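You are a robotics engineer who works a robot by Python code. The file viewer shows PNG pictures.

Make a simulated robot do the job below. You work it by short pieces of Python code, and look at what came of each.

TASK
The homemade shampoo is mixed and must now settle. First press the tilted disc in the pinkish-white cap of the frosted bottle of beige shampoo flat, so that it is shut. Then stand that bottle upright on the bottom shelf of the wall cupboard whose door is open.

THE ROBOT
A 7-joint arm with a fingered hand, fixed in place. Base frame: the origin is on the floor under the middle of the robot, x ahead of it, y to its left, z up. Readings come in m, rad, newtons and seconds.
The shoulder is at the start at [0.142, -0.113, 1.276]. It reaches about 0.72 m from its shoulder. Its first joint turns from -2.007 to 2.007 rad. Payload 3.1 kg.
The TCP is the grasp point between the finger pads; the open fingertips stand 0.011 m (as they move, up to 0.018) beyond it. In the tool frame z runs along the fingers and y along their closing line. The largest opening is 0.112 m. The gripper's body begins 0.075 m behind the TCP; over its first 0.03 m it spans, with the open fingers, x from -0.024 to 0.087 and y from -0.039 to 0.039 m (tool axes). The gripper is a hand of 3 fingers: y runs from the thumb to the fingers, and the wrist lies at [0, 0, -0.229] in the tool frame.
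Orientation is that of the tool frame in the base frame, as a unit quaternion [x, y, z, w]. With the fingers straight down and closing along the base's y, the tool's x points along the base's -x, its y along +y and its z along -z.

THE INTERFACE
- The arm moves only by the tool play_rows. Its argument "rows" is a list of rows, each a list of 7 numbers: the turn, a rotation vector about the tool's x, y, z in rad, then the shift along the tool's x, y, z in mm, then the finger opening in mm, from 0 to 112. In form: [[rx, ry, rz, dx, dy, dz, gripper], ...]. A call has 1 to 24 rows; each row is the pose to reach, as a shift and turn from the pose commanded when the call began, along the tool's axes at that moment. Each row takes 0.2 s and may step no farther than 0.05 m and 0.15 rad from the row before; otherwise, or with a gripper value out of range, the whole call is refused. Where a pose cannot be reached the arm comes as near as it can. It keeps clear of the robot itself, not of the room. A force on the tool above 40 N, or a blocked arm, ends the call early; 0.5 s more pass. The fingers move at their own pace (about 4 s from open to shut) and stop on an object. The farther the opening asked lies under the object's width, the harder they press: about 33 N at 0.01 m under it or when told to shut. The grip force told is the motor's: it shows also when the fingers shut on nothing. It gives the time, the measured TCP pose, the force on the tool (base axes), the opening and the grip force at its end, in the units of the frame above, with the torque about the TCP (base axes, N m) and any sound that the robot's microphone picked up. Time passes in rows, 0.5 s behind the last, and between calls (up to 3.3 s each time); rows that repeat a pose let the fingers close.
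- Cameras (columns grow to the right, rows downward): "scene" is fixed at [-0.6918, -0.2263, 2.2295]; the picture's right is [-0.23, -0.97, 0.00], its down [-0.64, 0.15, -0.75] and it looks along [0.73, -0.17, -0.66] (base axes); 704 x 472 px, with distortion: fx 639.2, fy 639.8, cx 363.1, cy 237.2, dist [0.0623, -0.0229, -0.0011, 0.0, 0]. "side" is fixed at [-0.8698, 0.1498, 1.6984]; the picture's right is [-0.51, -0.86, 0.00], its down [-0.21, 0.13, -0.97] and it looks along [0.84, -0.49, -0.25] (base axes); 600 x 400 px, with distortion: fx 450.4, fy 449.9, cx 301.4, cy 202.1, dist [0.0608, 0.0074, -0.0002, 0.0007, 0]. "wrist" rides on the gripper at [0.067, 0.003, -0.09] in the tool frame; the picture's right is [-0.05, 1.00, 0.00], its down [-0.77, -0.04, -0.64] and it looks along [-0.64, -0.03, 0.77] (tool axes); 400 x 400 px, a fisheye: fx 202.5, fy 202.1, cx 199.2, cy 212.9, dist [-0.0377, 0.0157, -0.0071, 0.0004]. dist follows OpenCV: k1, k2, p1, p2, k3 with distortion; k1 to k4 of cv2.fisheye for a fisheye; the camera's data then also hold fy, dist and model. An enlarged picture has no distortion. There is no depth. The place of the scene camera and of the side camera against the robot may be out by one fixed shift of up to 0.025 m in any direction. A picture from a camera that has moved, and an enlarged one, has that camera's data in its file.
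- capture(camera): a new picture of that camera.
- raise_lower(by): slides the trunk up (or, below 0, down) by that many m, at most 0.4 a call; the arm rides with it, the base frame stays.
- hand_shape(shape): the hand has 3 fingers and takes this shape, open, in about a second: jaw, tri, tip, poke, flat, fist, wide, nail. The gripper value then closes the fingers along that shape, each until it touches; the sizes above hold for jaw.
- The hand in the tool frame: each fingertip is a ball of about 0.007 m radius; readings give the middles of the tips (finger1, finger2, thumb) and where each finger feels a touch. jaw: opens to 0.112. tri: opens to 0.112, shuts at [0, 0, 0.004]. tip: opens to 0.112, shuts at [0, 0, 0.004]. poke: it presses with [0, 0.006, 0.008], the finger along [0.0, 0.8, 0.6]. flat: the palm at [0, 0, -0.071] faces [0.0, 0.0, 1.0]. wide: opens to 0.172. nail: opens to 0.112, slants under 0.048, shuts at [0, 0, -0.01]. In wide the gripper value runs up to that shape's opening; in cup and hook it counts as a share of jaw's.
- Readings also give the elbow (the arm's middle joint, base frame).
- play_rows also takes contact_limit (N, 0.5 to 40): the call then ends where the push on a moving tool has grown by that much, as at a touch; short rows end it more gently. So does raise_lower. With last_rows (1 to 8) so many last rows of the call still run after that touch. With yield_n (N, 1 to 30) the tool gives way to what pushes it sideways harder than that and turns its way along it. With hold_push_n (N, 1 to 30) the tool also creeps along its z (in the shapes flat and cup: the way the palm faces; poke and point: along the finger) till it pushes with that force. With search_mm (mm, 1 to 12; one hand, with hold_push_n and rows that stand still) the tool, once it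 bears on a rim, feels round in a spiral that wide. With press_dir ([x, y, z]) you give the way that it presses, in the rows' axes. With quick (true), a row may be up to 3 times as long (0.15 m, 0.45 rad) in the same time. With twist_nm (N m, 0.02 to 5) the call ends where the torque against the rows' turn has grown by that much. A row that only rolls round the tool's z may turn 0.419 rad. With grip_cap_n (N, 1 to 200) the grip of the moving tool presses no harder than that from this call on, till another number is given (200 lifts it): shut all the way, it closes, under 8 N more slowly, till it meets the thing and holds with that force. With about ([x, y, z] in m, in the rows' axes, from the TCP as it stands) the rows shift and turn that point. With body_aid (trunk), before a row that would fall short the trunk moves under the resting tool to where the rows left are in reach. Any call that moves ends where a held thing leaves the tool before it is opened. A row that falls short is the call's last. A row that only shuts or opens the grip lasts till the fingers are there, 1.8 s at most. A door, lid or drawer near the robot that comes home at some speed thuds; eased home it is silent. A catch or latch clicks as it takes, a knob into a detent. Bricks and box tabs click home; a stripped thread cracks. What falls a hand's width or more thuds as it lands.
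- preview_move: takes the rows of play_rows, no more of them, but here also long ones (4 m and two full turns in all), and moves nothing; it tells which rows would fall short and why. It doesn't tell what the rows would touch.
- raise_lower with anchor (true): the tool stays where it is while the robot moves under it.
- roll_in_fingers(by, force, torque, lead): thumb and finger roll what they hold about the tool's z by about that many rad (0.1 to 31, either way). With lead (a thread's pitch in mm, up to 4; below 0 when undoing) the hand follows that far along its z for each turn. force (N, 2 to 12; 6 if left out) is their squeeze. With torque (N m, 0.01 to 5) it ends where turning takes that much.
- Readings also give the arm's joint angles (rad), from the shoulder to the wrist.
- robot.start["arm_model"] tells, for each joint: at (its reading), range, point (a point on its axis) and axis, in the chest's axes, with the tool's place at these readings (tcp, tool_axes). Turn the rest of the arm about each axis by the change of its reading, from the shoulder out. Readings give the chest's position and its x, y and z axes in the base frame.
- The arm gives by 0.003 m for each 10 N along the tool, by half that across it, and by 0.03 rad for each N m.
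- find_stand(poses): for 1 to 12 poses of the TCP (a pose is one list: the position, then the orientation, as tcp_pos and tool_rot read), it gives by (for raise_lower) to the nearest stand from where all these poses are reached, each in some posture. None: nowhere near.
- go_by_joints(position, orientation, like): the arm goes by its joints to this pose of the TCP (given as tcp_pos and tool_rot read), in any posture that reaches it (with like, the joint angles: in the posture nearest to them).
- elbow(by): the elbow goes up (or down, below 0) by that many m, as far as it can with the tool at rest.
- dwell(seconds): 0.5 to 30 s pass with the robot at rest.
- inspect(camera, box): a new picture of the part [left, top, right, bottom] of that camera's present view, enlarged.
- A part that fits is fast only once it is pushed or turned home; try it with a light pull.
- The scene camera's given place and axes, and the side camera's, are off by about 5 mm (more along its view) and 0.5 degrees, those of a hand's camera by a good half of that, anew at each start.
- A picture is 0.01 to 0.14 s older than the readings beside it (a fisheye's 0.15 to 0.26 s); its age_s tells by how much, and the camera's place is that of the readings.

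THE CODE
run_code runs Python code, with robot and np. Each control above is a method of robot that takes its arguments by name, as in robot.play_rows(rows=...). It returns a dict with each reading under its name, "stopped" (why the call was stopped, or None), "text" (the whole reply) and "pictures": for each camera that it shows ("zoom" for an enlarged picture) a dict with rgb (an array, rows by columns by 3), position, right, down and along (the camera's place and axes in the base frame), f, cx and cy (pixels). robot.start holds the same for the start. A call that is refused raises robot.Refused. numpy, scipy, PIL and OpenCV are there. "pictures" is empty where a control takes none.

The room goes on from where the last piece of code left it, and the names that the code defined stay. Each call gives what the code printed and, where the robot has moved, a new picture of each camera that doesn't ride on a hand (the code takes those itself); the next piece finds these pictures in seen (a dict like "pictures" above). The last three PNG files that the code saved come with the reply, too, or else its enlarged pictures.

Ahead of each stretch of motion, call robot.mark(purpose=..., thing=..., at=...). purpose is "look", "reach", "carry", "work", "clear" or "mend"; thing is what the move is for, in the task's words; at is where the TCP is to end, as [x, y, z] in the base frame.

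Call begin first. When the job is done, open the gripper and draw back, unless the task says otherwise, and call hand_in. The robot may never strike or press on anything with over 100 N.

Request:
begin()

```text
The code runs in /workdir/runs/start0.
t: 0.0
tcp_pos: [0.4755, -0.2621, 0.9992]
tool_rot: [0.0, 1.0, 0.0, -0.001]
force: [-0.7, 0.0, -1.0]
torque: [-0.02, 0.01, -0.02]
finger_gap: 0.1119
grasp_force: 0.1
shape: jaw
fingertips: [[0.0101, 0.0618, 0.0052], [-0.0099, 0.0619, 0.0048], [0.0, -0.063, 0.0042]]
joint angles: [0.944, -0.527, 0.965, 1.611, 0.0, 0.565, -1.988]
elbow: [0.3359, -0.1991, 1.4049]
trunk travel left (down, up): [-0.873, 0.117]
chest position: [0.0023, -0.0012, 1.2968]
chest axes: [[1.0, 0.0, -0.0014], [0.0, 1.0, 0.0008], [0.0014, -0.0008, 1.0]]
at 0 s; pictures: scene, side
```

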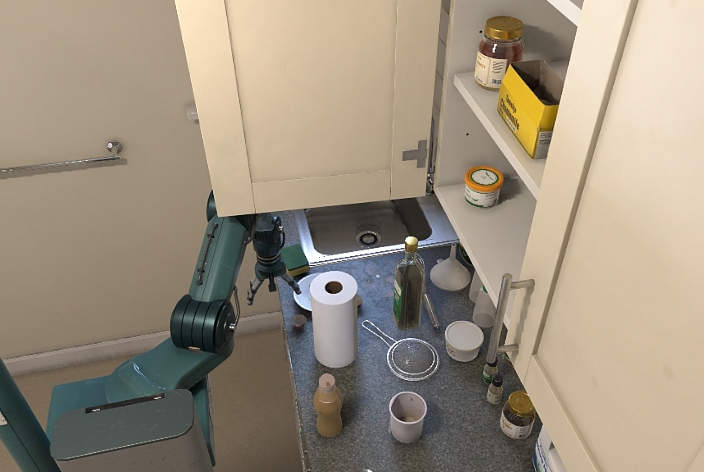

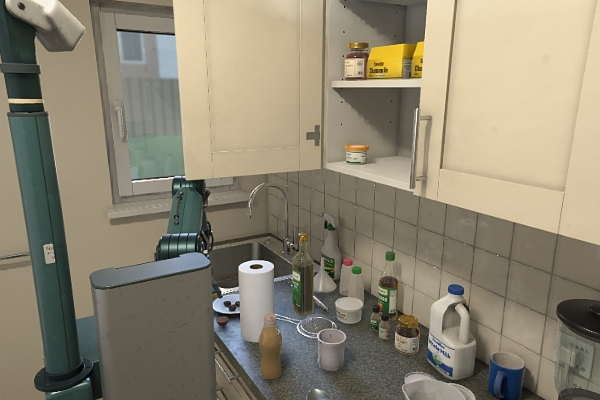

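```python
import json
from PIL import Image
print({k:v for k,v in robot.start.items() if k!='pictures'})
for k,p in robot.start['pictures'].items():
    print(k,{a:b for a,b in p.items() if a!='rgb'})
a=robot.inspect(camera='scene',box=[290,360,370,450])
b=robot.inspect(camera='side',box=[230,300,310,390])
w=robot.capture(camera='wrist')
for nm,r in (('a',a),('b',b),('w',w)):
    for k,p in r['pictures'].items():
        print(k,p['rgb'].shape,{a:b for a,b in p.items() if a!='rgb'})
        Image.fromarray(p['rgb']).save(nm+'.png')
```

```text
{'stopped': None, 'text': 't: 0.0\ntcp_pos: [0.4755, -0.2621, 0.9992]\ntool_rot: [0.0, 1.0, 0.0, -0.001]\nforce: [-0.7, 0.0, -1.0]\ntorque: [-0.02, 0.01, -0.02]\nfinger_gap: 0.1119\ngrasp_force: 0.1\nshape: jaw\nfingertips: [[0.0101, 0.0618, 0.0052], [-0.0099, 0.0619, 0.0048], [0.0, -0.063, 0.0042]]\njoint angles: [0.944, -0.527, 0.965, 1.611, 0.0, 0.565, -1.988]\nelbow: [0.3359, -0.1991, 1.4049]\ntrunk travel left (down, up): [-0.873, 0.117]\nchest position: [0.0023, -0.0012, 1.2968]\nchest axes: [[1.0, 0.0, -0.0014], [0.0, 1.0, 0.0008], [0.0014, -0.0008, 1.0]]', 't': 0.0, 'tcp_pos': [0.4755, -0.2621, 0.9992], 'tool_rot': [0.0, 1.0, 0.0, -0.001], 'force': [-0.7, 0.0, -1.0], 'torque': [-0.02, 0.01, -0.02], 'finger_gap': 0.1119, 'grasp_force': 0.1, 'shape': 'jaw', 'fingertips': [[0.0101, 0.0618, 0.0052], [-0.0099, 0.0619, 0.0048], [0.0, -0.063, 0.0042]], 'joint angles': [0.944, -0.527, 0.965, 1.611, 0.0, 0.565, -1.988], 'elbow': [0.3359, -0.1991, 1.4049], 'trunk travel left (down, up)': [-0.873, 0.117], 'chest position': [0.0023, -0.0012, 1.2968], 'chest axes': [[1.0, 0.0, -0.0014], [0.0, 1.0, 0.0008], [0.0014, -0.0008, 1.0]], 'arm_model': {'at': [0.94457, -0.52726, 0.96552, 1.61076, 0.00017, 0.56496, -1.9881], 'range': [[-1.95477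, 1.95477], [-2.35619, 2.35619], [-0.31416, 2.70526], [0.03491, 2.56563], [-2.86234, 2.86234], [-2.00713, 2.00713], [-3.00197, 3.00197]], 'point': [[0.0583, 0.0009, -0.0998], [0.1403, -0.1124, -0.0196], [0.1403, -0.1124, 0.0004], [0.3345, -0.1985, 0.1072], [0.396, -0.2258, 0.0639], [0.4719, -0.2594, -0.0664], [0.472, -0.2595, -0.1364]], 'axis': [[0.0014, -0.0008, -1.0], [0.0014, -0.0008, -1.0], [0.4052, 0.9142, -0.0001], [0.4052, 0.9142, -0.0001], [0.491, -0.2177, -0.8435], [0.4053, 0.9142, -0.0001], [0.0018, -0.0009, -1.0]], 'slides': [False, False, False, False, False, False, False], 'tcp': [0.4723, -0.2596, -0.2952], 'tool_axes': [[-1.0, 0.0, -0.0018], [0.0, 1.0, -0.0009], [0.0018, -0.0009, -1.0]]}}
scene {'position': array([-0.6918, -0.2263,  2.2295]), 'right': array([-0.2253, -0.9743,  0.    ]), 'down': array([-0.6448,  0.1491, -0.7497]), 'along': array([ 0.7304, -0.1689, -0.6618]), 'f': 639.2, 'cx': 363.1, 'cy': 237.2, 'fy': 639.8, 'dist': array([ 0.0623, -0.0229, -0.0011,  0.    ,  0.    ]), 'model': 'radial', 'age_s': 0.073}
wrist {'position': array([ 0.4078, -0.2585,  1.0898]), 'right': array([4.710e-02, 9.989e-01, 1.000e-04]), 'down': array([ 0.7714, -0.0364,  0.6353]), 'along': array([ 0.6346, -0.0298, -0.7723]), 'f': 202.5, 'cx': 199.2, 'cy': 212.9, 'fy': 202.1, 'dist': array([-0.0377,  0.0157, -0.0071,  0.0004]), 'model': 'fisheye', 'age_s': 0.181}
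side {'position': array([-0.8698,  0.1498,  1.6984]), 'right': array([-0.5065, -0.8623,  0.    ]), 'down': array([-0.2138,  0.1256, -0.9688]), 'along': array([ 0.8353, -0.4906, -0.248 ]), 'f': 450.4, 'cx': 301.4, 'cy': 202.1, 'fy': 449.9, 'dist': array([ 0.0608,  0.0074, -0.0002,  0.0007,  0.    ]), 'model': 'radial', 'age_s': 0.094}
zoom (474, 704, 3) {'position': array([-0.6918, -0.2263,  2.2295]), 'right': array([-0.2253, -0.9743,  0.    ]), 'down': array([-0.6448,  0.1491, -0.7497]), 'along': array([ 0.7304, -0.1689, -0.6618]), 'f': 3397.7, 'cx': 527.4, 'cy': -650.5, 'age_s': 0.073}
zoom (396, 600, 3) {'position': array([-0.8698,  0.1498,  1.6984]), 'right': array([-0.5065, -0.8623,  0.    ]), 'down': array([-0.2138,  0.1256, -0.9688]), 'along': array([ 0.8353, -0.4906, -0.248 ]), 'f': 2013.0, 'cx': 439.7, 'cy': -436.2, 'age_s': 0.094}
wrist (400, 400, 3) {'position': array([ 0.4078, -0.2585,  1.0898]), 'right': array([4.710e-02, 9.989e-01, 1.000e-04]), 'down': array([ 0.7714, -0.0364,  0.6353]), 'along': array([ 0.6346, -0.0298, -0.7723]), 'f': 202.5, 'cx': 199.2, 'cy': 212.9, 'fy': 202.1, 'dist': array([-0.0377,  0.0157, -0.0071,  0.0004]), 'model': 'fisheye', 'age_s': 0.181}
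at 0 s; pictures: a.png, b.png, w.png
```

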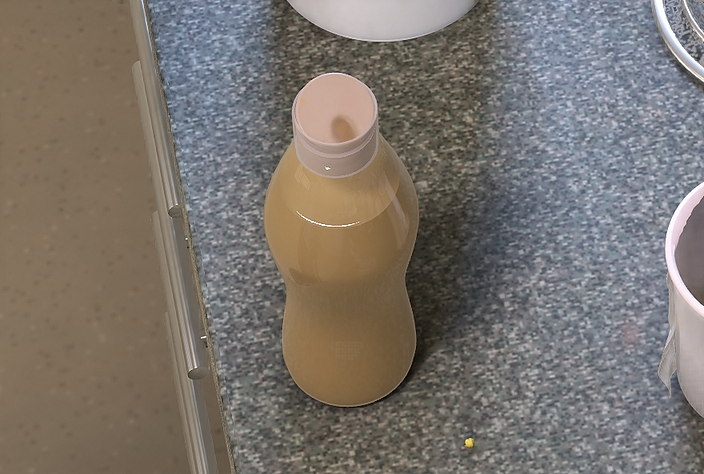

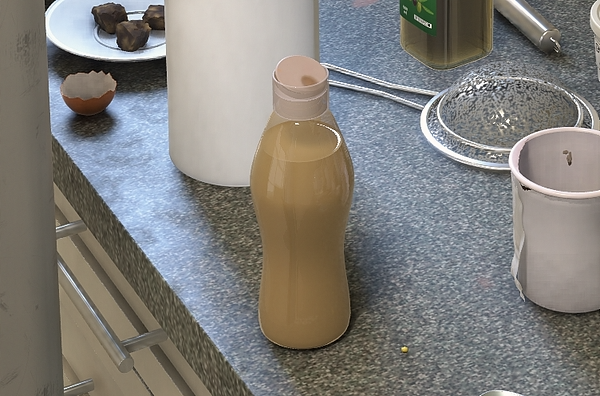

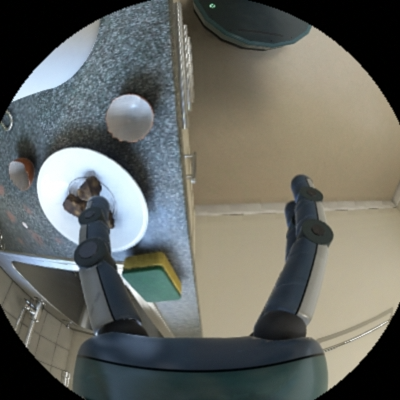

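```python
import cv2
from scipy.spatial.transform import Rotation as Rot
def zoom(cam,box,name=None):
    r=robot.inspect(camera=cam,box=box)
    p=r['pictures']['zoom']
    if name: Image.fromarray(p['rgb']).save(name+'.png')
    return p
def ray(p,u,v):
    f=p['f'];fy=p.get('fy',f)
    K=np.array([[f,0,p['cx']],[0,fy,p['cy']],[0,0,1]])
    pt=np.array([[[u,v]]],float)
    if p.get('model')=='fisheye': x,y=cv2.fisheye.undistortPoints(pt,K,np.array(p['dist']))[0,0]
    elif p.get('model')=='radial': x,y=cv2.undistortPoints(pt,K,np.array(p['dist']))[0,0]
    else: x,y=(u-p['cx'])/f,(v-p['cy'])/fy
    d=np.array(p['right'])*x+np.array(p['down'])*y+np.array(p['along'])
    return np.array(p['position']),d/np.linalg.norm(d)
def proj(p,P):
    P=np.atleast_2d(np.array(P,float))-p['position']
    c=np.stack([P@p['right'],P@p['down'],P@p['along']],1)
    f=p['f'];fy=p.get('fy',f)
    K=np.array([[f,0,p['cx']],[0,fy,p['cy']],[0,0,1]])
    if p.get('model')=='fisheye':
        r=np.hypot(c[:,0],c[:,1]);th=np.arctan2(r,c[:,2]);k=p['dist']
        td=th*(1+k[0]*th**2+k[1]*th**4+k[2]*th**6+k[3]*th**8)
        return np.stack([f*td*c[:,0]/r+p['cx'],fy*td*c[:,1]/r+p['cy']],1)
    d=np.array(p['dist'],float) if p.get('model')=='radial' else np.zeros(5)
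    return cv2.projectPoints(c.reshape(-1,1,3),np.zeros(3),np.zeros(3),K,d)[0].reshape(-1,2)
def tri(*rs):
    A=np.zeros((3,3));b=np.zeros(3)
    for o,d in rs:
        M=np.eye(3)-np.outer(d,d);A+=M;b+=M@o
    P=np.linalg.solve(A,b)
    return P,[float(np.linalg.norm(np.cross(P-o,d))) for o,d in rs]
def onz(r,z):
    o,d=r;return o+d*(z-o[2])/d[2]
np.set_printoptions(precision=4,suppress=True)
pa=a['pictures']['zoom'];pb=b['pictures']['zoom'];w0=w['pictures']['wrist']
print(tri(ray(pa,335,108),ray(pb,301,73)))
print(tri(ray(pa,349,352),ray(pb,304,318)))
c1=zoom('scene',[312,368,342,398],'a')
c2=zoom('side',[258,308,282,332],'b')
print({k:v for k,v in c1.items() if k in('f','cx','cy')},{k:v for k,v in c2.items() if k in('f','cx','cy')})
```

```text
(array([ 0.1257, -0.3367,  1.0975]), [0.0007319388044576433, 0.0007319388044576149])
(array([ 0.12  , -0.3342,  0.9317]), [0.0006877186694118619, 0.0006877186694119091])
{'f': 10009.3, 'cx': 915.7, 'cy': -2037.9} {'f': 7123.4, 'cx': 794.6, 'cy': -1661.0}
at 0 s; pictures: a.png, b.png
```

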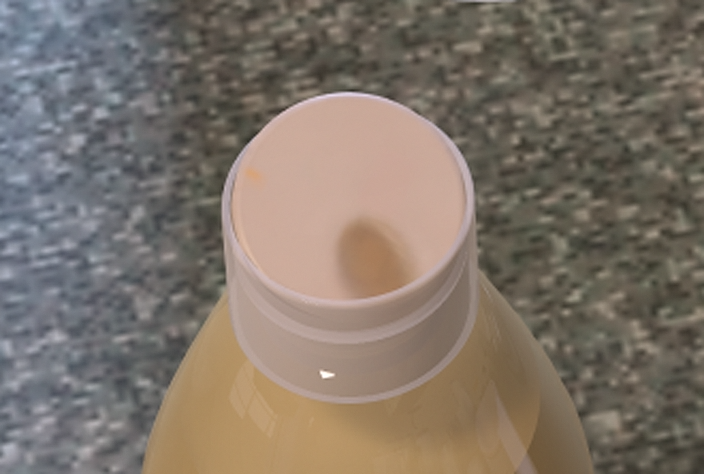

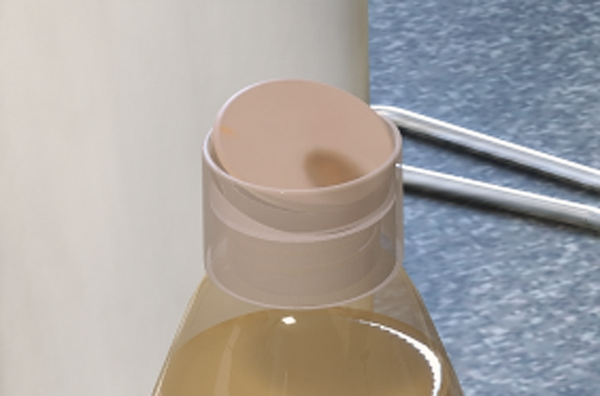

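```python
C,e=tri(ray(c1,349.5,205),ray(c2,302,146));print(C,e)
print('diam',255/c1['f']*((C-c1['position'])@c1['along']),200/c2['f']*((C-c2['position'])@c2['along']))
print('dimple',tri(ray(c1,375,262),ray(c2,332,173)))
print('stain',tri(ray(c1,254,175),ray(c2,227,131)))
def circ(C,r,n=np.array([0,0,1.]),N=90):
    n=np.array(n,float)/np.linalg.norm(n);u=np.cross(n,[0,1,0]);u/=np.linalg.norm(u);v=np.cross(n,u)
    t=np.linspace(0,2*np.pi,N)
    return np.array(C)+r*(np.outer(np.cos(t),u)+np.outer(np.sin(t),v))
from scipy.optimize import least_squares
d1=[(345,92),(300,102),(265,130),(243,163),(233,200),(243,245),(400,103),(438,130),(461,170),(466,200)]
d2=[(290,78),(255,84),(228,102),(216,130),(225,163),(330,84),(365,102),(385,122),(394,145)]
def res(x):
    n=np.array([-np.sin(x[3])*np.cos(x[4]),-np.sin(x[3])*np.sin(x[4]),np.cos(x[3])]);out=[]
    for p,ds,off in((c1,d1,0),(c2,d2,x[6])):
        for u,v in ds:
            o,d=ray(p,u+off,v);P=o+d*((x[:3]-o)@n)/(d@n);out.append(np.linalg.norm(P-x[:3])-x[5])
    return np.array(out)*1000
s=least_squares(res,[*C,0.35,0.1,0.0125,0]);print(s.x,np.degrees(s.x[3:5]),s.fun)
k1=zoom('scene',[400,130,580,350],'a')
k2=zoom('side',[300,60,450,210],'b')
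k3=zoom('scene',[200,200,540,460],'c')
```

```text
[ 0.1251 -0.3363  1.0968] [0.00041669615504557147, 0.00041669615504552154]
diam 0.03477213136285907 0.03421738810023465
dimple (array([ 0.1165, -0.3379,  1.0952]), [0.0001580179494936811, 0.00015801794949383375])
stain (array([ 0.1298, -0.3243,  1.1007]), [0.0006025283412277398, 0.0006025283412278446])
[ 0.1256 -0.3363  1.0966  0.3499  0.2034  0.0158 -8.5283] [20.0489 11.6516] [-0.0496  0.0425 -0.2134 -0.018   0.332   0.0779  0.0222  0.1837  0.1151
 -0.0175 -0.0541 -0.0241 -0.0288 -0.0368 -0.1496  0.0335  0.0287  0.0437
 -0.2873]
at 0 s; pictures: a.png, b.png, c.png
```

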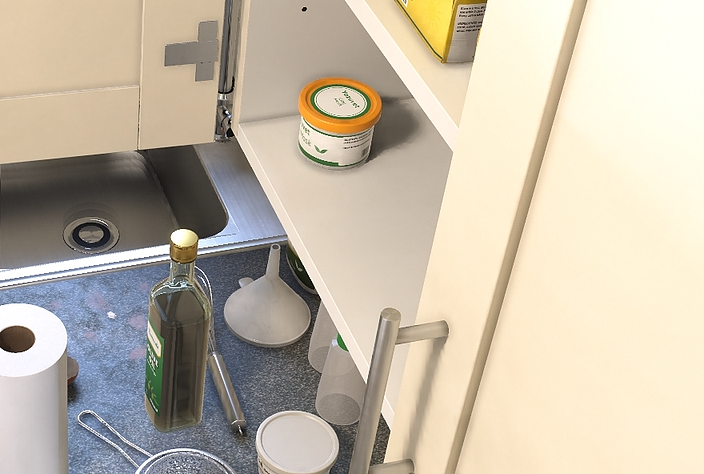

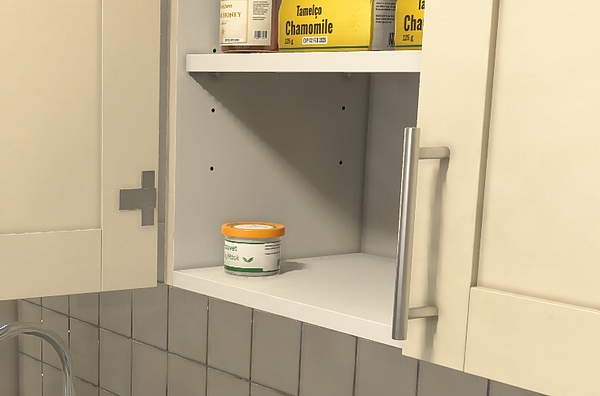

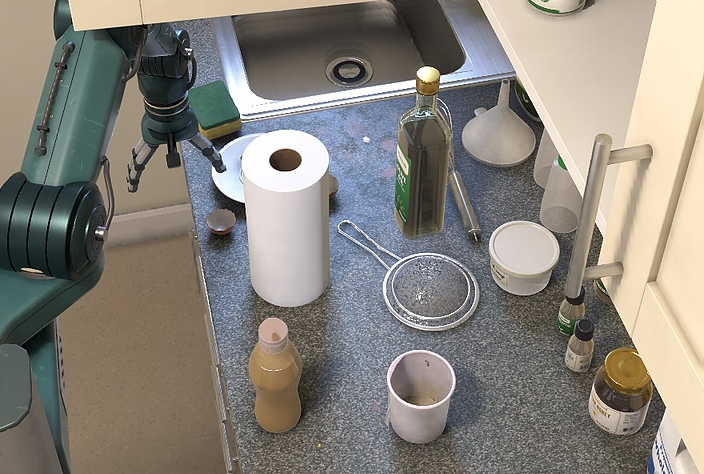

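```python
S=robot.start['pictures']['scene'];D=robot.start['pictures']['side']
print('shelf front far corner',tri(ray(k1,239,124),ray(k2,174,271)))
print('tub lid',tri(ray(k1,340,101),ray(k2,253,226)))
print('hole',tri(ray(k1,304,9),ray(k2,212,169)))
print('upper shelf corner top',tri(ray(S,455,75),ray(k2,187,54)))
print('handle top',tri(ray(k1,390,314),ray(k2,412,128)))
print('door free bottom corner',tri(ray(S,218,217),ray(D,186,180)))
print('door hinge bottom corner',tri(ray(k1,216,141),ray(k2,157,286)))
print('roll top',tri(ray(k3,285,159),ray(D,256,266.5)))
print('oil top',tri(ray(k3,428,74),ray(D,303,234)))
print('mug top',tri(ray(k3,421,377),ray(D,332,336)))
z=tri(ray(k1,239,124),ray(k2,174,271))[0][2]
print('front edge',onz(ray(k1,395,418),z),onz(ray(k2,392,323),z),'back',onz(ray(k2,361,253),z),onz(ray(k1,412,97),z))
h=zoom('scene',[235,235,320,315],'a')
print(h['f'],h['cx'],h['cy'])
Rm=Rot.from_quat(robot.start['tool_rot']).as_matrix()
tips=np.array(robot.start['fingertips'])@Rm.T+robot.start['tcp_pos']
print(tips,proj(h,tips))
im=h['rgb'].copy()
for u,v in proj(h,tips): cv2.circle(im,(int(u),int(v)),4,(255,0,0),1)
Image.fromarray(im).save('a.png')
h2=zoom('side',[140,160,290,330],'b')
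im=h2['rgb'].copy()
for u,v in proj(h2,tips): cv2.circle(im,(int(u),int(v)),4,(255,0,0),1)
Image.fromarray(im).save('b.png')
print(proj(h2,tips))
```

```text
shelf front far corner (array([ 0.2451, -0.5919,  1.4778]), [0.0018193283391377579, 0.001819328339137511])
tub lid (array([ 0.1917, -0.6609,  1.53  ]), [0.001667781784177285, 0.0016677817841774783])
hole (array([ 0.2476, -0.6425,  1.5898]), [0.0024005994806714907, 0.002400599480671617])
upper shelf corner top (array([ 0.2429, -0.6035,  1.7148]), [0.001740861769553452, 0.0017408617695537252])
handle top (array([-0.1716, -0.5353,  1.6542]), [0.001154894297111444, 0.0011548942971112233])
door free bottom corner (array([ 0.2667, -0.1714,  1.4653]), [0.0013746592803575183, 0.0013746592803576788])
door hinge bottom corner (array([ 0.2459, -0.5708,  1.4621]), [0.0009316341182647792, 0.0009316341182646439])
roll top (array([ 0.3402, -0.3947,  1.1526]), [0.001106696295926078, 0.0011066962959261912])
oil top (array([ 0.3942, -0.5975,  1.21  ]), [0.0013777539553173, 0.0013777539553173827])
mug top (array([ 0.0788, -0.5067,  1.0118]), [0.001103288680363672, 0.0011032886803637064])
front edge [-0.1098 -0.5918  1.4778] [-0.0954 -0.6021  1.4778] back [ 0.2371 -0.8659  1.4778] [ 0.2503 -0.7595  1.4778]
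3790.6 858.5 13.0
[[ 0.4654 -0.2003  0.994 ]
 [ 0.4854 -0.2002  0.9944]
 [ 0.4755 -0.3251  0.995 ]] [[204.7079 433.4614]
 [199.8859 400.0524]
 [483.7042 368.4052]]
[[231.0148 351.9873]
 [226.7682 345.8638]
 [313.5757 327.5872]]
at 0 s; pictures: a.png, b.png
```

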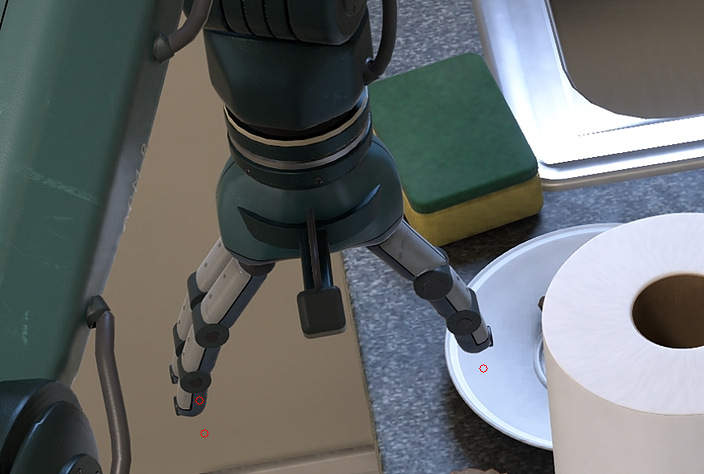

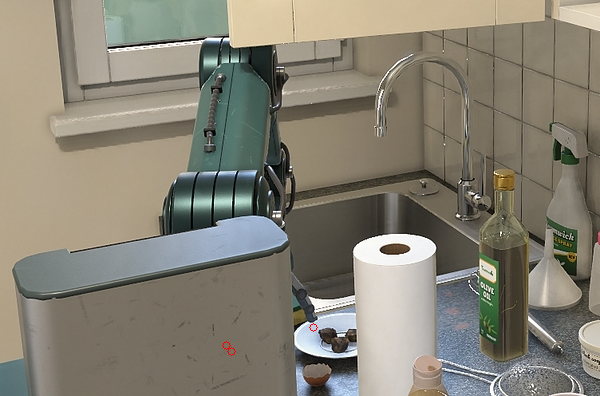

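```python
AM=robot.start['arm_model']
q0=np.array(AM['at']);PT=np.array(AM['point']);AX=np.array(AM['axis']);AX/=np.linalg.norm(AX,axis=1)[:,None];RNG=np.array(AM['range'])
CH0=np.array(robot.start['chest position']);CA=np.array(robot.start['chest axes']).T
T0=Rot.from_matrix(np.array(AM['tool_axes']).T).as_matrix()
def rod(a,t):
    K=np.array([[0,-a[2],a[1]],[a[2],0,-a[0]],[-a[1],a[0],0]]);return np.eye(3)+np.sin(t)*K+(1-np.cos(t))*K@K
def fk(q,ch=None,full=False):
    ch=CH0 if ch is None else np.array(ch)
    R=CA.copy();t=ch.copy();pts=[];axs=[];Ts=[]
    for i in range(7):
        pts.append(R@PT[i]+t);axs.append(R@AX[i])
        Ri=rod(AX[i],q[i]-q0[i]);t=t+R@(PT[i]-Ri@PT[i]);R=R@Ri;Ts.append((R,t))
    p=R@np.array(AM['tcp'])+t
    return (p,R@T0,np.array(pts),np.array(axs),Ts) if full else (p,R@T0)
p,R,pts,axs,_=fk(q0,full=True);print(p,pts)
print('zero',fk(np.zeros(7),full=True)[2])
g1=zoom('side',[200,278,230,305],None)
print(proj(g1,tips[2]))
Image.fromarray(g1['rgb']).save('a.png')
r1=zoom('scene',[0,170,330,472],'b')
r2=zoom('side',[130,150,250,280],'c')
print(robot.preview_move(rows=[[0,0,0,50,0,0,112]]))
```

```text
[ 0.4742 -0.2606  1.0007] [[ 0.0605 -0.0002  1.1969]
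 [ 0.1426 -0.1136  1.2769]
 [ 0.1426 -0.1136  1.2969]
 [ 0.337  -0.1998  1.4034]
 [ 0.3984 -0.2271  1.36  ]
 [ 0.4741 -0.2605  1.2295]
 [ 0.4741 -0.2606  1.1595]]
zero [[ 0.0605 -0.0002  1.1969]
 [ 0.2004 -0.0001  1.2769]
 [ 0.2005 -0.0001  1.2969]
 [ 0.2339 -0.0002  1.5323]
 [ 0.2004 -0.0002  1.605 ]
 [ 0.2003 -0.0002  1.7595]
 [ 0.2003 -0.0002  1.8295]]
[[388.9072 332.7004]]
{'stopped': None, 'text': 'every row is in reach\nfingertips at the last pose, as now bent (base frame): [[0.414, -0.198, 0.995], [0.434, -0.198, 0.995], [0.424, -0.323, 0.996]]', 'every row is in reach': '', 'fingertips at the last pose, as now bent (base frame)': [[0.414, -0.198, 0.995], [0.434, -0.198, 0.995], [0.424, -0.323, 0.996]], 'pictures': {}}
at 0 s; pictures: scene, side, a.png, b.png, c.png
```

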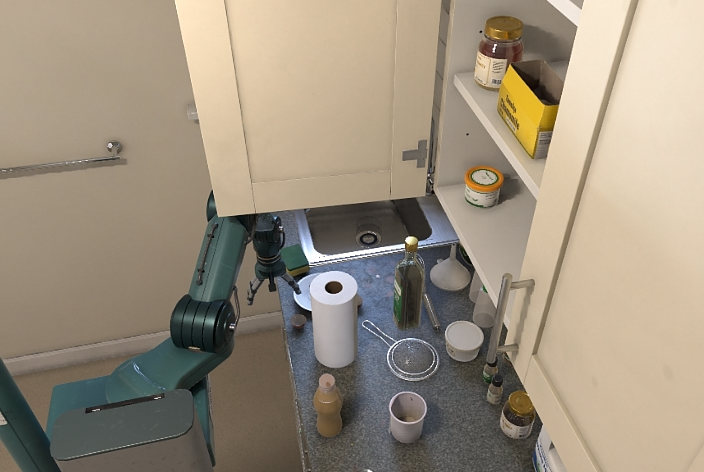

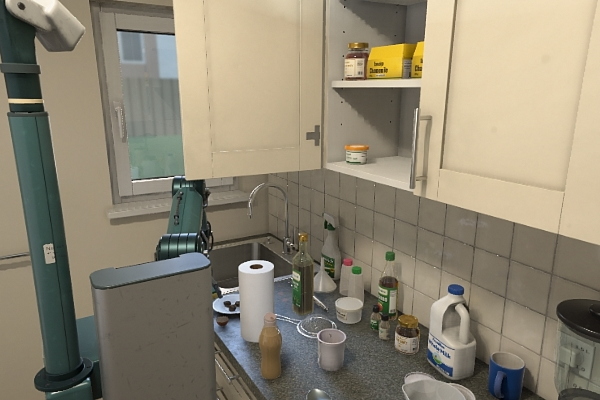

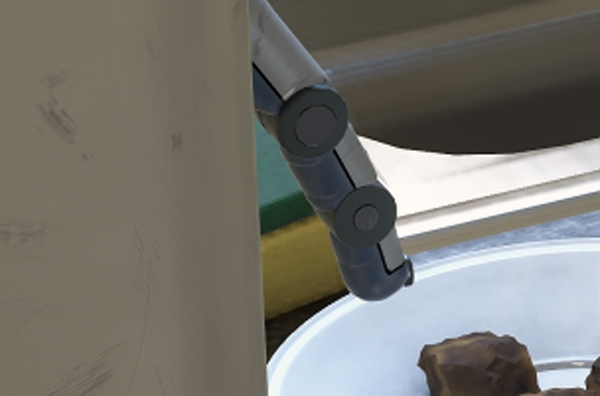

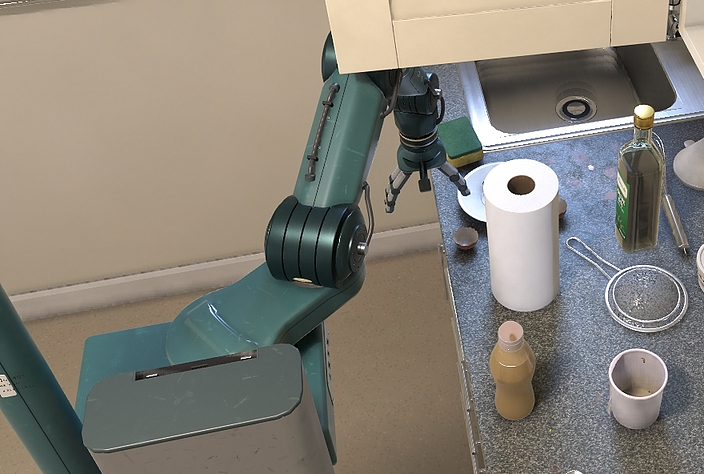

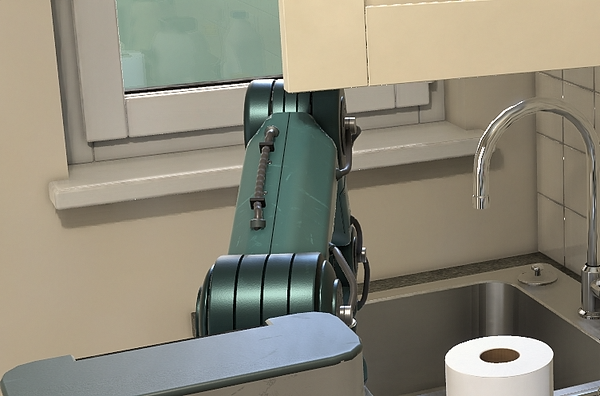

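```python
obs=[(h,190,403,tips[0]),(h,475,338,tips[2]),(g1,372,270,tips[2])]
def solve_off(obs):
    rs=[]
    for p,u,v,P in obs:
        o,d=ray(p,u,v);rs.append((o-P,d))
    return tri(*rs)
print(solve_off(obs))
# wrist camera cross-check
print('tips in wrist',proj(w0,tips))
for nm,a1,a2,a3 in [('egg',(k3,220,219),(pb,89,86),(130,117))]:
    P,e=tri(ray(*a1),ray(*a2));print(nm,P,e)
    for dz in(0.014,0.018): print(onz(ray(w0,*a3),P[2]-dz))
print('column top corners',tri(ray(r1,298,350),ray(h2,262,214)),tri(ray(r1,303,407),ray(h2,290,246)),tri(ray(r1,85,450),ray(h2,20,298)))
# bottle profile from the side zoom
def prof(p,uL,uR,v):
    out=[]
    for u in(uL,uR):
        o,d=ray(p,u,v);t=((C[:2]-o[:2])@d[:2])/(d[:2]@d[:2]);out.append(o+t*d)
    return (out[0]+out[1])/2,np.linalg.norm(out[0]-out[1])
for x in[(273,329,105),(250,355,183),(262,345,256),(258,351,318)]: print(prof(pb,*x))
for x in[(264,419,213),(282,416,348)]: print(prof(pa,*x))
for zz in(0.915,0.92,0.925,0.93):
    print(zz,np.linalg.norm(onz(ray(pa,349,407),zz)[:2]-C[:2]),np.linalg.norm(onz(ray(pb,300,350),zz)[:2]-C[:2]),onz(ray(pa,150,0),zz),onz(ray(pa,235,472),zz),onz(ray(pb,52,135),zz),onz(ray(pb,260,395),zz))
print('roll base',onz(ray(pa,385,41),0.92),onz(ray(pb,240,186),0.92), 'roll diam',150/pb['f']*((np.array([.34,-.39,.95])-pb['position'])@pb['along']))
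k4=zoom('side',[150,0,470,215],'a')
k5=zoom('scene',[150,0,600,300],'b')
Image.fromarray(cv2.resize(w0['rgb'],None,fx=2,fy=2,interpolation=cv2.INTER_CUBIC)).save('c.png')
```

```text
(array([0.0043, 0.0028, 0.0153]), [0.0014263984149754142, 0.0007020554437034414, 0.0010623244674509826])
tips in wrist [[300.7114 182.022 ]
 [294.0453 208.4806]
 [100.4339 204.2098]]
egg [ 0.4408 -0.313   0.9459] [0.0019536416691574823, 0.0019536416691574693]
[ 0.4354 -0.3153  0.9319]
[ 0.4361 -0.3167  0.9279]
column top corners (array([-0.0569, -0.0979,  1.3866]), [0.0009630452439465244, 0.0009630452439465399]) (array([-0.1184, -0.0998,  1.3795]), [0.0006374512772390156, 0.0006374512772390261]) (array([-0.1205,  0.0959,  1.3823]), [0.0008825745917932121, 0.0008825745917931087])
(array([ 0.1247, -0.3365,  1.0762]), np.float64(0.03397529077572639))
(array([ 0.1241, -0.3363,  1.0235]), np.float64(0.06436090511685623))
(array([ 0.1245, -0.3362,  0.9725]), np.float64(0.05141693083681254))
(array([ 0.1244, -0.336 ,  0.9287]), np.float64(0.05811407129947186))
(array([ 0.1239, -0.3359,  1.0284]), np.float64(0.0646056374619083))
(array([ 0.1242, -0.3355,  0.9273]), np.float64(0.05861714198326123))
0.915 0.02226103993042498 0.013772443215143048 [ 0.3397 -0.2788  0.915 ] [ 0.084 -0.278  0.915] [ 0.4369 -0.283   0.915 ] [ 0.0879 -0.2875  0.915 ]
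0.92 0.02529657701728879 0.020626747348562922 [ 0.3358 -0.2786  0.92  ] [ 0.0811 -0.2778  0.92  ] [ 0.4285 -0.2802  0.92  ] [ 0.0818 -0.2847  0.92  ]
0.925 0.028335445627872765 0.027545119737886013 [ 0.3319 -0.2784  0.925 ] [ 0.0781 -0.2776  0.925 ] [ 0.4202 -0.2775  0.925 ] [ 0.0757 -0.2819  0.925 ]
0.93 0.03137667779098847 0.03448902633727766 [ 0.328  -0.2782  0.93  ] [ 0.0752 -0.2774  0.93  ] [ 0.4119 -0.2747  0.93  ] [ 0.0696 -0.2792  0.93  ]
roll base [ 0.2868 -0.3834  0.92  ] [ 0.2954 -0.3709  0.92  ] roll diam 0.1088655007451565
at 0 s; pictures: a.png, b.png, c.png
```

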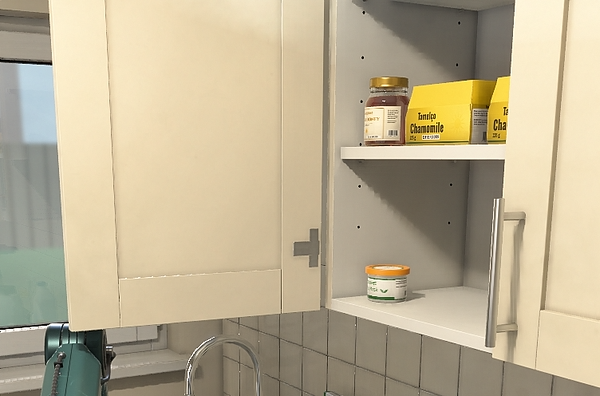

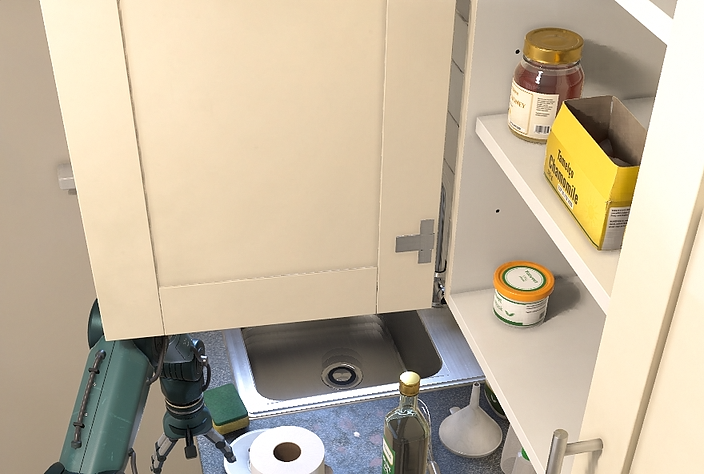

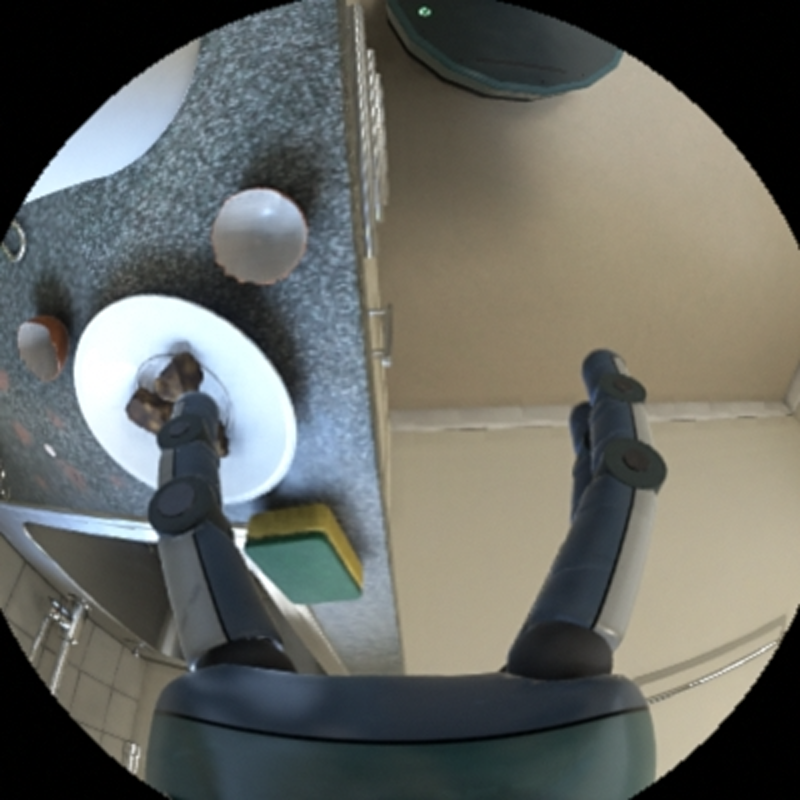

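```python
OFF=np.array([0.0043,0.0028,0.0153])
print('trunk corner',tri(ray(r1,88,338),ray(D,78,319)))
for zz in(1.15,1.2): print([onz(ray(r1,*x),zz)-OFF for x in[(88,338),(168,323),(325,325),(330,385),(335,450)]])
def Rgrasp(az,pitch=0):
    az=np.radians(az);pitch=np.radians(pitch)
    z=np.array([np.cos(az)*np.cos(pitch),np.sin(az)*np.cos(pitch),-np.sin(pitch)])
    x=np.array([np.cos(az)*np.sin(pitch),np.sin(az)*np.sin(pitch),np.cos(pitch)])
    return np.stack([x,np.cross(z,x),z],1)
def pose(p,R): return [float(x) for x in list(p)+list(Rot.from_matrix(R).as_quat())]
B=np.array([0.1205,-0.339])
for az in(-90,-105,-120,-135,-150):
    for pit in(0,15):
        print(az,pit,robot.find_stand(poses=[pose([*B,0.968],Rgrasp(az,pit))])['text'].replace('\n',' | '))
for az in(-90,-105):
    for pit in(0,15):
        print('shelf',az,pit,robot.find_stand(poses=[pose([0.05,-0.68,1.535],Rgrasp(az,pit)),pose([0.07,-0.5,1.535],Rgrasp(az,pit))])['text'].replace('\n',' | '))
r3=zoom('scene',[30,320,270,472],'a')
```

```text
trunk corner (array([0.0982, 0.134 , 1.2496]), [0.025649200606512698, 0.025649200606512542])
[array([0.1954, 0.196 , 1.1347]), array([0.1966, 0.0976, 1.1347]), array([ 0.1474, -0.101 ,  1.1347]), array([ 0.0552, -0.1026,  1.1347]), array([-0.0345, -0.1036,  1.1347])]
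[array([0.1541, 0.1763, 1.1847]), array([0.1553, 0.0824, 1.1847]), array([ 0.1084, -0.107 ,  1.1847]), array([ 0.0204, -0.1085,  1.1847]), array([-0.0652, -0.1094,  1.1847])]
-90 0 by: 0.0
-90 15 by: 0.0
-105 0 by: 0.0
-105 15 by: 0.0
-120 0 by: 0.0
-120 15 by: 0.0
-135 0 by: 0.0
-135 15 by: 0.0
-150 0 by: 0.0
-150 15 by: 0.0
shelf -90 0 by: 0.1
shelf -90 15 by: 0.1
shelf -105 0 by: 0.1
shelf -105 15 by: 0.1
at 0 s; pictures: scene, side, a.png
```

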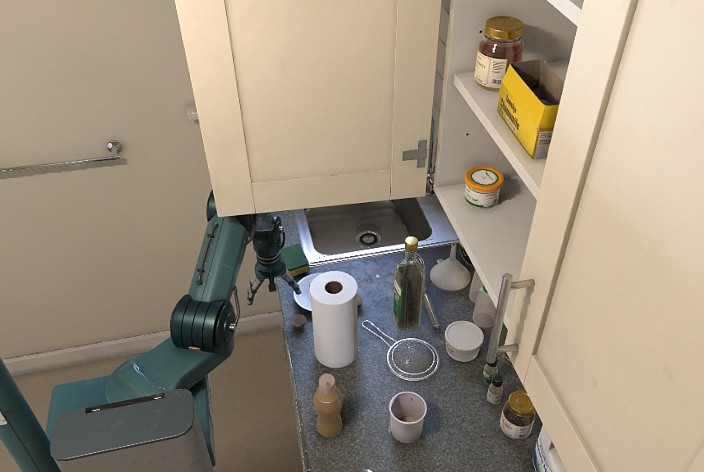

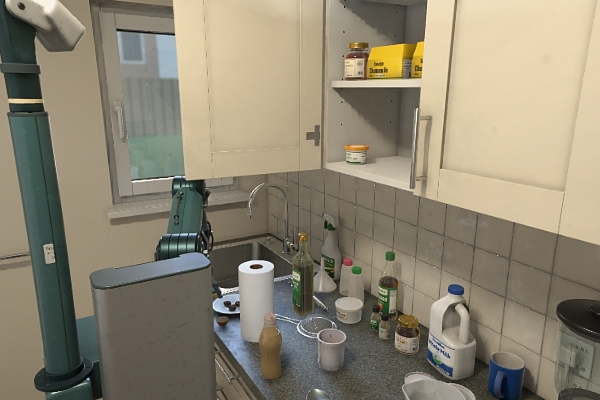

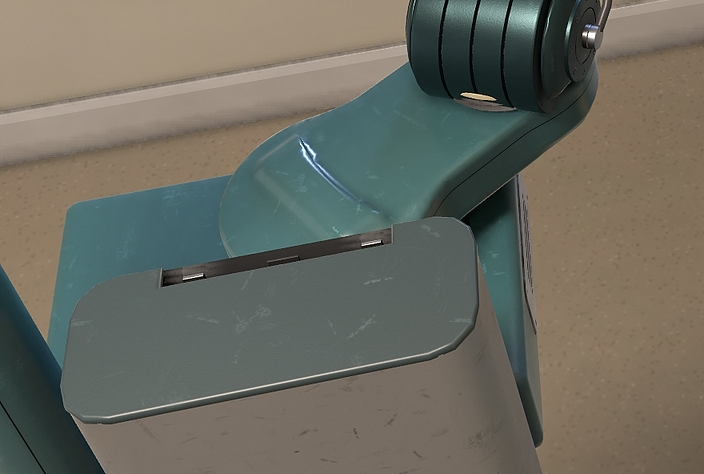

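```python
def jac(q,ch=None):
    p,R,pts,axs,_=fk(q,ch,True)
    return p,R,np.vstack([np.cross(axs,p-pts).T,axs.T])
def ik(pt,Rt,q,ch=None,it=60,W=np.ones(7)):
    q=np.array(q,float)
    for _ in range(it):
        p,R,J=jac(q,ch)
        e=np.r_[pt-p,0.3*Rot.from_matrix(Rt@R.T).as_rotvec()];J=J.copy();J[3:]*=0.3
        if np.linalg.norm(e)<1e-5:break
        w=W.copy()
        for k in range(3):
            Jw=J*w;dq=w*(Jw.T@np.linalg.solve(Jw@Jw.T+1e-4*np.eye(6),e))
            bad=((q>=RNG[:,1]-1e-6)&(dq>0))|((q<=RNG[:,0]+1e-6)&(dq<0))
            if not bad.any():break
            w[bad]=0
        m=np.abs(dq).max()
        if m>0.2:dq*=0.2/m
        q=np.clip(q+dq,RNG[:,0],RNG[:,1])
    return q,np.linalg.norm(e)
def spheres(q,ch=None,gap=0.03):
    p,R,pts,axs,Ts=fk(q,ch,True);S_=[];N=[]
    def add(n,P,r):S_.append([*P,r]);N.append(n)
    u=pts[3]-pts[2];up=np.cross(u/np.linalg.norm(u),axs[2])
    for t in(0.3,0.5,0.7):add('upper',pts[2]+t*u+up*0.02*t,0.055)
    add('elbow',pts[3]+axs[3]*0.015,0.046);add('elbow',pts[3]-axs[3]*0.015,0.046)
    for t in(-0.15,0.15,0.45,0.75):add('fore',pts[4]+t*(pts[5]-pts[4]),0.05)
    add('wrist',pts[5],0.05)
    for z in(-0.19,-0.15,-0.11):add('hand',p+R@[0,0,z],0.038)
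    add('cam',p+R@[0.067,0,-0.09],0.025)
    for s in(-1,1):
        add('fing',p+R@[0,s*(gap/2+0.007),0],0.015);add('fing',p+R@[0,s*(gap/4+0.028),-0.04],0.018)
    return np.array(S_),N
def dbox(P,lo,hi):
    d=np.maximum(np.array(lo)-P,P-np.array(hi));return np.linalg.norm(np.maximum(d,0),axis=1)+np.minimum(d.max(1),0)
def dcyl(P,c,r,z0,z1):
    d=np.stack([np.linalg.norm(P[:,:2]-c,axis=1)-r,np.maximum(z0-P[:,2],P[:,2]-z1)],1);return np.linalg.norm(np.maximum(d,0),axis=1)+np.minimum(d.max(1),0)
def obst(P):
    Pd=P.copy();Pd[:,0]-=(P[:,1]+0.574)*0.0525
    return {'door':dbox(Pd,[0.241,-0.59,1.447],[0.262,-0.174,2.2]),'dhandle':dcyl(P,[0.318,-0.215],0.008,1.46,1.65),
     'roll':dcyl(P,[0.336,-0.397],0.056,0.9,1.138),'oil':dcyl(P,[0.39,-0.6],0.045,0.9,1.2),'mug':dcyl(P,[0.075,-0.51],0.045,0.9,1.0),
     'counter':dbox(P,[-1,-0.9,0],[1.2,-0.279,0.91]),'drawerh':dbox(P,[-1,-0.9,0],[1.2,-0.255,0.85]),
     'cupR':dbox(P,[-0.9,-0.9,1.445],[-0.125,-0.572,2.2]),'cupRh':dcyl(P,[-0.176,-0.538],0.008,1.46,1.65),'cupL':dbox(P,[0.24,-0.9,1.445],[0.26,-0.595,2.2]),
     'shelf0':dbox(P,[-0.13,-0.9,1.445],[0.25,-0.595,1.463]),'shelf1':dbox(P,[-0.13,-0.9,1.68],[0.25,-0.605,1.70]),'tub':dcyl(P,[0.188,-0.664],0.043,1.46,1.517),
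     'col':dbox(P,[-0.135,-0.11,0],[-0.05,0.11,1.37])}
def clear(q,ch=None,gap=0.03):
    S_,N=spheres(q,ch,gap);out={}
    for k,d in obst(S_[:,:3]).items():
        d=d-S_[:,3];i=d.argmin();out[k]=(d[i],N[i])
    dz=(CH0 if ch is None else ch)[2]-CH0[2]
    d=(dbox(S_[:,:3],[-0.12,-0.11,1.07+dz],[0.14,0.18,1.19+dz])-S_[:,3]);i=d.argmin();out['trunk']=(d[i],N[i])
    return out
def summ(qs,ch=None,gap=0.03,n=4):
    best={}
    for j,q in enumerate(qs):
        for k,(d,nm) in clear(q,ch,gap).items():
            if k not in best or d<best[k][0]:best[k]=(round(float(d),3),nm,j)
    return sorted([(v[0],k,v[1],v[2]) for k,v in best.items()])[:n]
print(summ([q0]))
def fam(pt,Rt,ch=None,gap=0.03,q1s=np.arange(-1.2,1.9,0.4),seeds=([0,0,1,1.6,0,1,-1.5],[0,0,0.5,1.8,0,-1,1.5])):
    W=np.ones(7);W[0]=0
    for sd in seeds:
        for q1 in q1s:
            sd=np.array(sd,float);sd[0]=q1
            wr=np.array(pt)-0.229*Rt[:,2];sh=fk(sd,ch,True)[2][2]
            sd[1]=np.clip(-np.arctan2(wr[1]-sh[1],wr[0]-sh[0])-q1,-2.3,2.3)
            q,e=ik(np.array(pt),Rt,sd,ch,150,W)
            if e<1e-3:print(np.round(q,2),np.round(fk(q,ch,True)[2][3],2),summ([q],ch,gap,2))
for az in(-110,-130):
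    print('grasp',az);fam([*B,0.968],Rgrasp(az),seeds=([0,0,1,1.6,0,1,-1.5],))
print('shelf');fam([0.05,-0.68,1.535],Rgrasp(-100),CH0+[0,0,0.1])
print('preshelf');fam([0.08,-0.53,1.535],Rgrasp(-100),CH0+[0,0,0.1])
```

```text
[(0.008, 'door', 'upper', 0), (0.011, 'dhandle', 'elbow', 0), (0.073, 'roll', 'cam', 0), (0.076, 'counter', 'fing', 0)]
grasp -110
[-0.8   2.19  1.86  1.37 -2.61  1.65 -1.52] [ 0.2  -0.11  1.2 ] [(-0.003, 'trunk', 'elbow', 0), (0.034, 'counter', 'hand', 0)]
[-0.4   1.92  1.87  1.57 -2.72  1.85 -1.45] [ 0.2  -0.16  1.19] [(0.02, 'trunk', 'upper', 0), (0.034, 'counter', 'hand', 0)]
[ 0.8  -0.28  2.1   1.85 -1.69  1.69 -0.78] [ 0.32 -0.19  1.15] [(0.034, 'counter', 'hand', 0), (0.044, 'trunk', 'upper', 0)]
[ 1.2  -1.28  2.    1.8  -1.23  1.32 -0.96] [ 0.31 -0.12  1.17] [(0.028, 'trunk', 'upper', 0), (0.034, 'counter', 'hand', 0)]
[ 1.6  -1.71  1.91  1.68 -1.15  1.38 -1.17] [ 0.27 -0.12  1.19] [(0.014, 'trunk', 'upper', 0), (0.034, 'counter', 'hand', 0)]
grasp -130
[-1.2   2.28  2.21  0.29 -1.88  1.34 -2.18] [ 0.19 -0.02  1.13] [(-0.024, 'trunk', 'upper', 0), (0.025, 'counter', 'hand', 0)]
[-0.8   1.98  1.92  1.03 -2.04  1.48 -1.74] [ 0.24 -0.09  1.18] [(0.025, 'counter', 'hand', 0), (0.029, 'trunk', 'upper', 0)]
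[-0.4   1.63  1.86  1.36 -2.1   1.61 -1.5 ] [ 0.26 -0.15  1.2 ] [(0.025, 'counter', 'hand', 0), (0.054, 'trunk', 'upper', 0)]
[ 0.    1.18  1.88  1.58 -2.03  1.71 -1.29] [ 0.28 -0.2   1.19] [(0.025, 'counter', 'hand', 0), (0.063, 'trunk', 'upper', 0)]
[ 0.4   0.55  1.92  1.7  -1.79  1.69 -1.1 ] [ 0.31 -0.23  1.18] [(0.025, 'counter', 'hand', 0), (0.062, 'roll', 'fore', 0)]
[ 0.8  -0.28  1.93  1.72 -1.42  1.49 -1.07] [ 0.34 -0.2   1.18] [(0.025, 'counter', 'hand', 0), (0.055, 'trunk', 'upper', 0)]
[ 1.2  -0.99  1.89  1.63 -1.11  1.4  -1.23] [ 0.32 -0.17  1.19] [(0.025, 'counter', 'hand', 0), (0.04, 'trunk', 'upper', 0)]
[ 1.6  -1.49  1.86  1.44 -0.99  1.48 -1.44] [ 0.27 -0.16  1.2 ] [(0.025, 'counter', 'hand', 0), (0.029, 'trunk', 'upper', 0)]
shelf
[ 0.4   1.41  0.74  1.04  2.81  0.22 -1.25] [ 0.15 -0.23  1.55] [(0.038, 'shelf0', 'hand', 0), (0.04, 'tub', 'fing', 0)]
[ 1.6  -0.13  0.29  1.77 -2.59  0.56 -2.05] [ 0.07 -0.24  1.61] [(0.038, 'shelf0', 'hand', 0), (0.04, 'tub', 'fing', 0)]
[ 0.4   1.41  0.74  1.04 -0.33 -0.22  1.89] [ 0.15 -0.23  1.55] [(0.038, 'shelf0', 'hand', 0), (0.04, 'tub', 'fing', 0)]
[ 0.8   0.96  0.48  1.48 -0.04 -0.39  1.61] [ 0.13 -0.24  1.59] [(0.038, 'shelf0', 'hand', 0), (0.04, 'tub', 'fing', 0)]
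[ 1.2   0.44  0.33  1.72  0.23 -0.49  1.36] [ 0.1  -0.24  1.61] [(0.038, 'shelf0', 'hand', 0), (0.04, 'tub', 'fing', 0)]
[ 1.6  -0.13  0.29  1.77  0.55 -0.56  1.09] [ 0.07 -0.24  1.61] [(0.038, 'shelf0', 'hand', 0), (0.04, 'tub', 'fing', 0)]
preshelf
[ 1.2   0.32 -0.28  2.44 -2.75  0.62 -1.9 ] [ 0.11 -0.1   1.63] [(0.079, 'shelf0', 'fing', 0), (0.085, 'door', 'wrist', 0)]
[ 1.6  -0.4  -0.27  2.43 -2.31  0.78 -2.23] [ 0.05 -0.11  1.63] [(0.079, 'shelf0', 'fing', 0), (0.085, 'door', 'wrist', 0)]
[-0.4   2.16  0.5   1.45 -0.05 -0.38  1.61] [ 0.16 -0.09  1.59] [(0.067, 'door', 'fore', 0), (0.079, 'shelf0', 'fing', 0)]
[ 0.    1.83  0.29  1.78 -0.18 -0.5   1.73] [ 0.18 -0.1   1.61] [(0.055, 'door', 'fore', 0), (0.079, 'shelf0', 'fing', 0)]
[ 0.4   1.44  0.07  2.07 -0.18 -0.58  1.72] [ 0.18 -0.1   1.63] [(0.054, 'door', 'fore', 0), (0.079, 'shelf0', 'fing', 0)]
[ 0.8   0.96 -0.14  2.3  -0.02 -0.6   1.59] [ 0.16 -0.1   1.63] [(0.067, 'door', 'fore', 0), (0.079, 'shelf0', 'fing', 0)]
[ 1.2   0.32 -0.28  2.44  0.39 -0.62  1.25] [ 0.11 -0.1   1.63] [(0.079, 'shelf0', 'fing', 0), (0.085, 'door', 'wrist', 0)]
[ 1.6  -0.4  -0.27  2.43  0.83 -0.78  0.91] [ 0.05 -0.11  1.63] [(0.079, 'shelf0', 'fing', 0), (0.085, 'door', 'wrist', 0)]
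at 0 s; pictures: none, as the robot has not moved
```

```python
robot.mark(purpose='reach',thing='tilted disc in the cap of the shampoo bottle',at=[0.131,-0.337,1.115])
r=robot.hand_shape(shape='poke');print(r['text'])
zoom('scene',[235,235,320,315],'a')
def wr(name='c',s=2):
    p=robot.capture(camera='wrist')['pictures']['wrist']
    if name:Image.fromarray(cv2.resize(p['rgb'],None,fx=s,fy=s,interpolation=cv2.INTER_CUBIC)).save(name+'.png')
    return p
w1=wr()
```

```text
t: 1.6
tcp_pos: [0.4757, -0.2618, 0.9994]
tool_rot: [0.0, 1.0, 0.001, -0.001]
force: [-0.2, -0.1, -0.2]
torque: [-0.01, -0.02, 0.05]
finger_gap: 0.0
grasp_force: 0.0
shape: poke
fingertips: [[0.0096, 0.0122, -0.0157], [-0.0102, 0.0119, -0.0155], [0.0004, 0.0207, -0.0113]]
joint angles: [0.942, -0.527, 0.965, 1.609, 0.0, 0.567, -1.988]
elbow: [0.3354, -0.1977, 1.4059]
trunk travel left (down, up): [-0.873, 0.117]
chest position: [0.0023, -0.0012, 1.2968]
chest axes: [[1.0, 0.0, -0.0014], [0.0, 1.0, 0.0008], [0.0014, -0.0008, 1.0]]
at 2 s; pictures: scene, side, a.png, c.png
```

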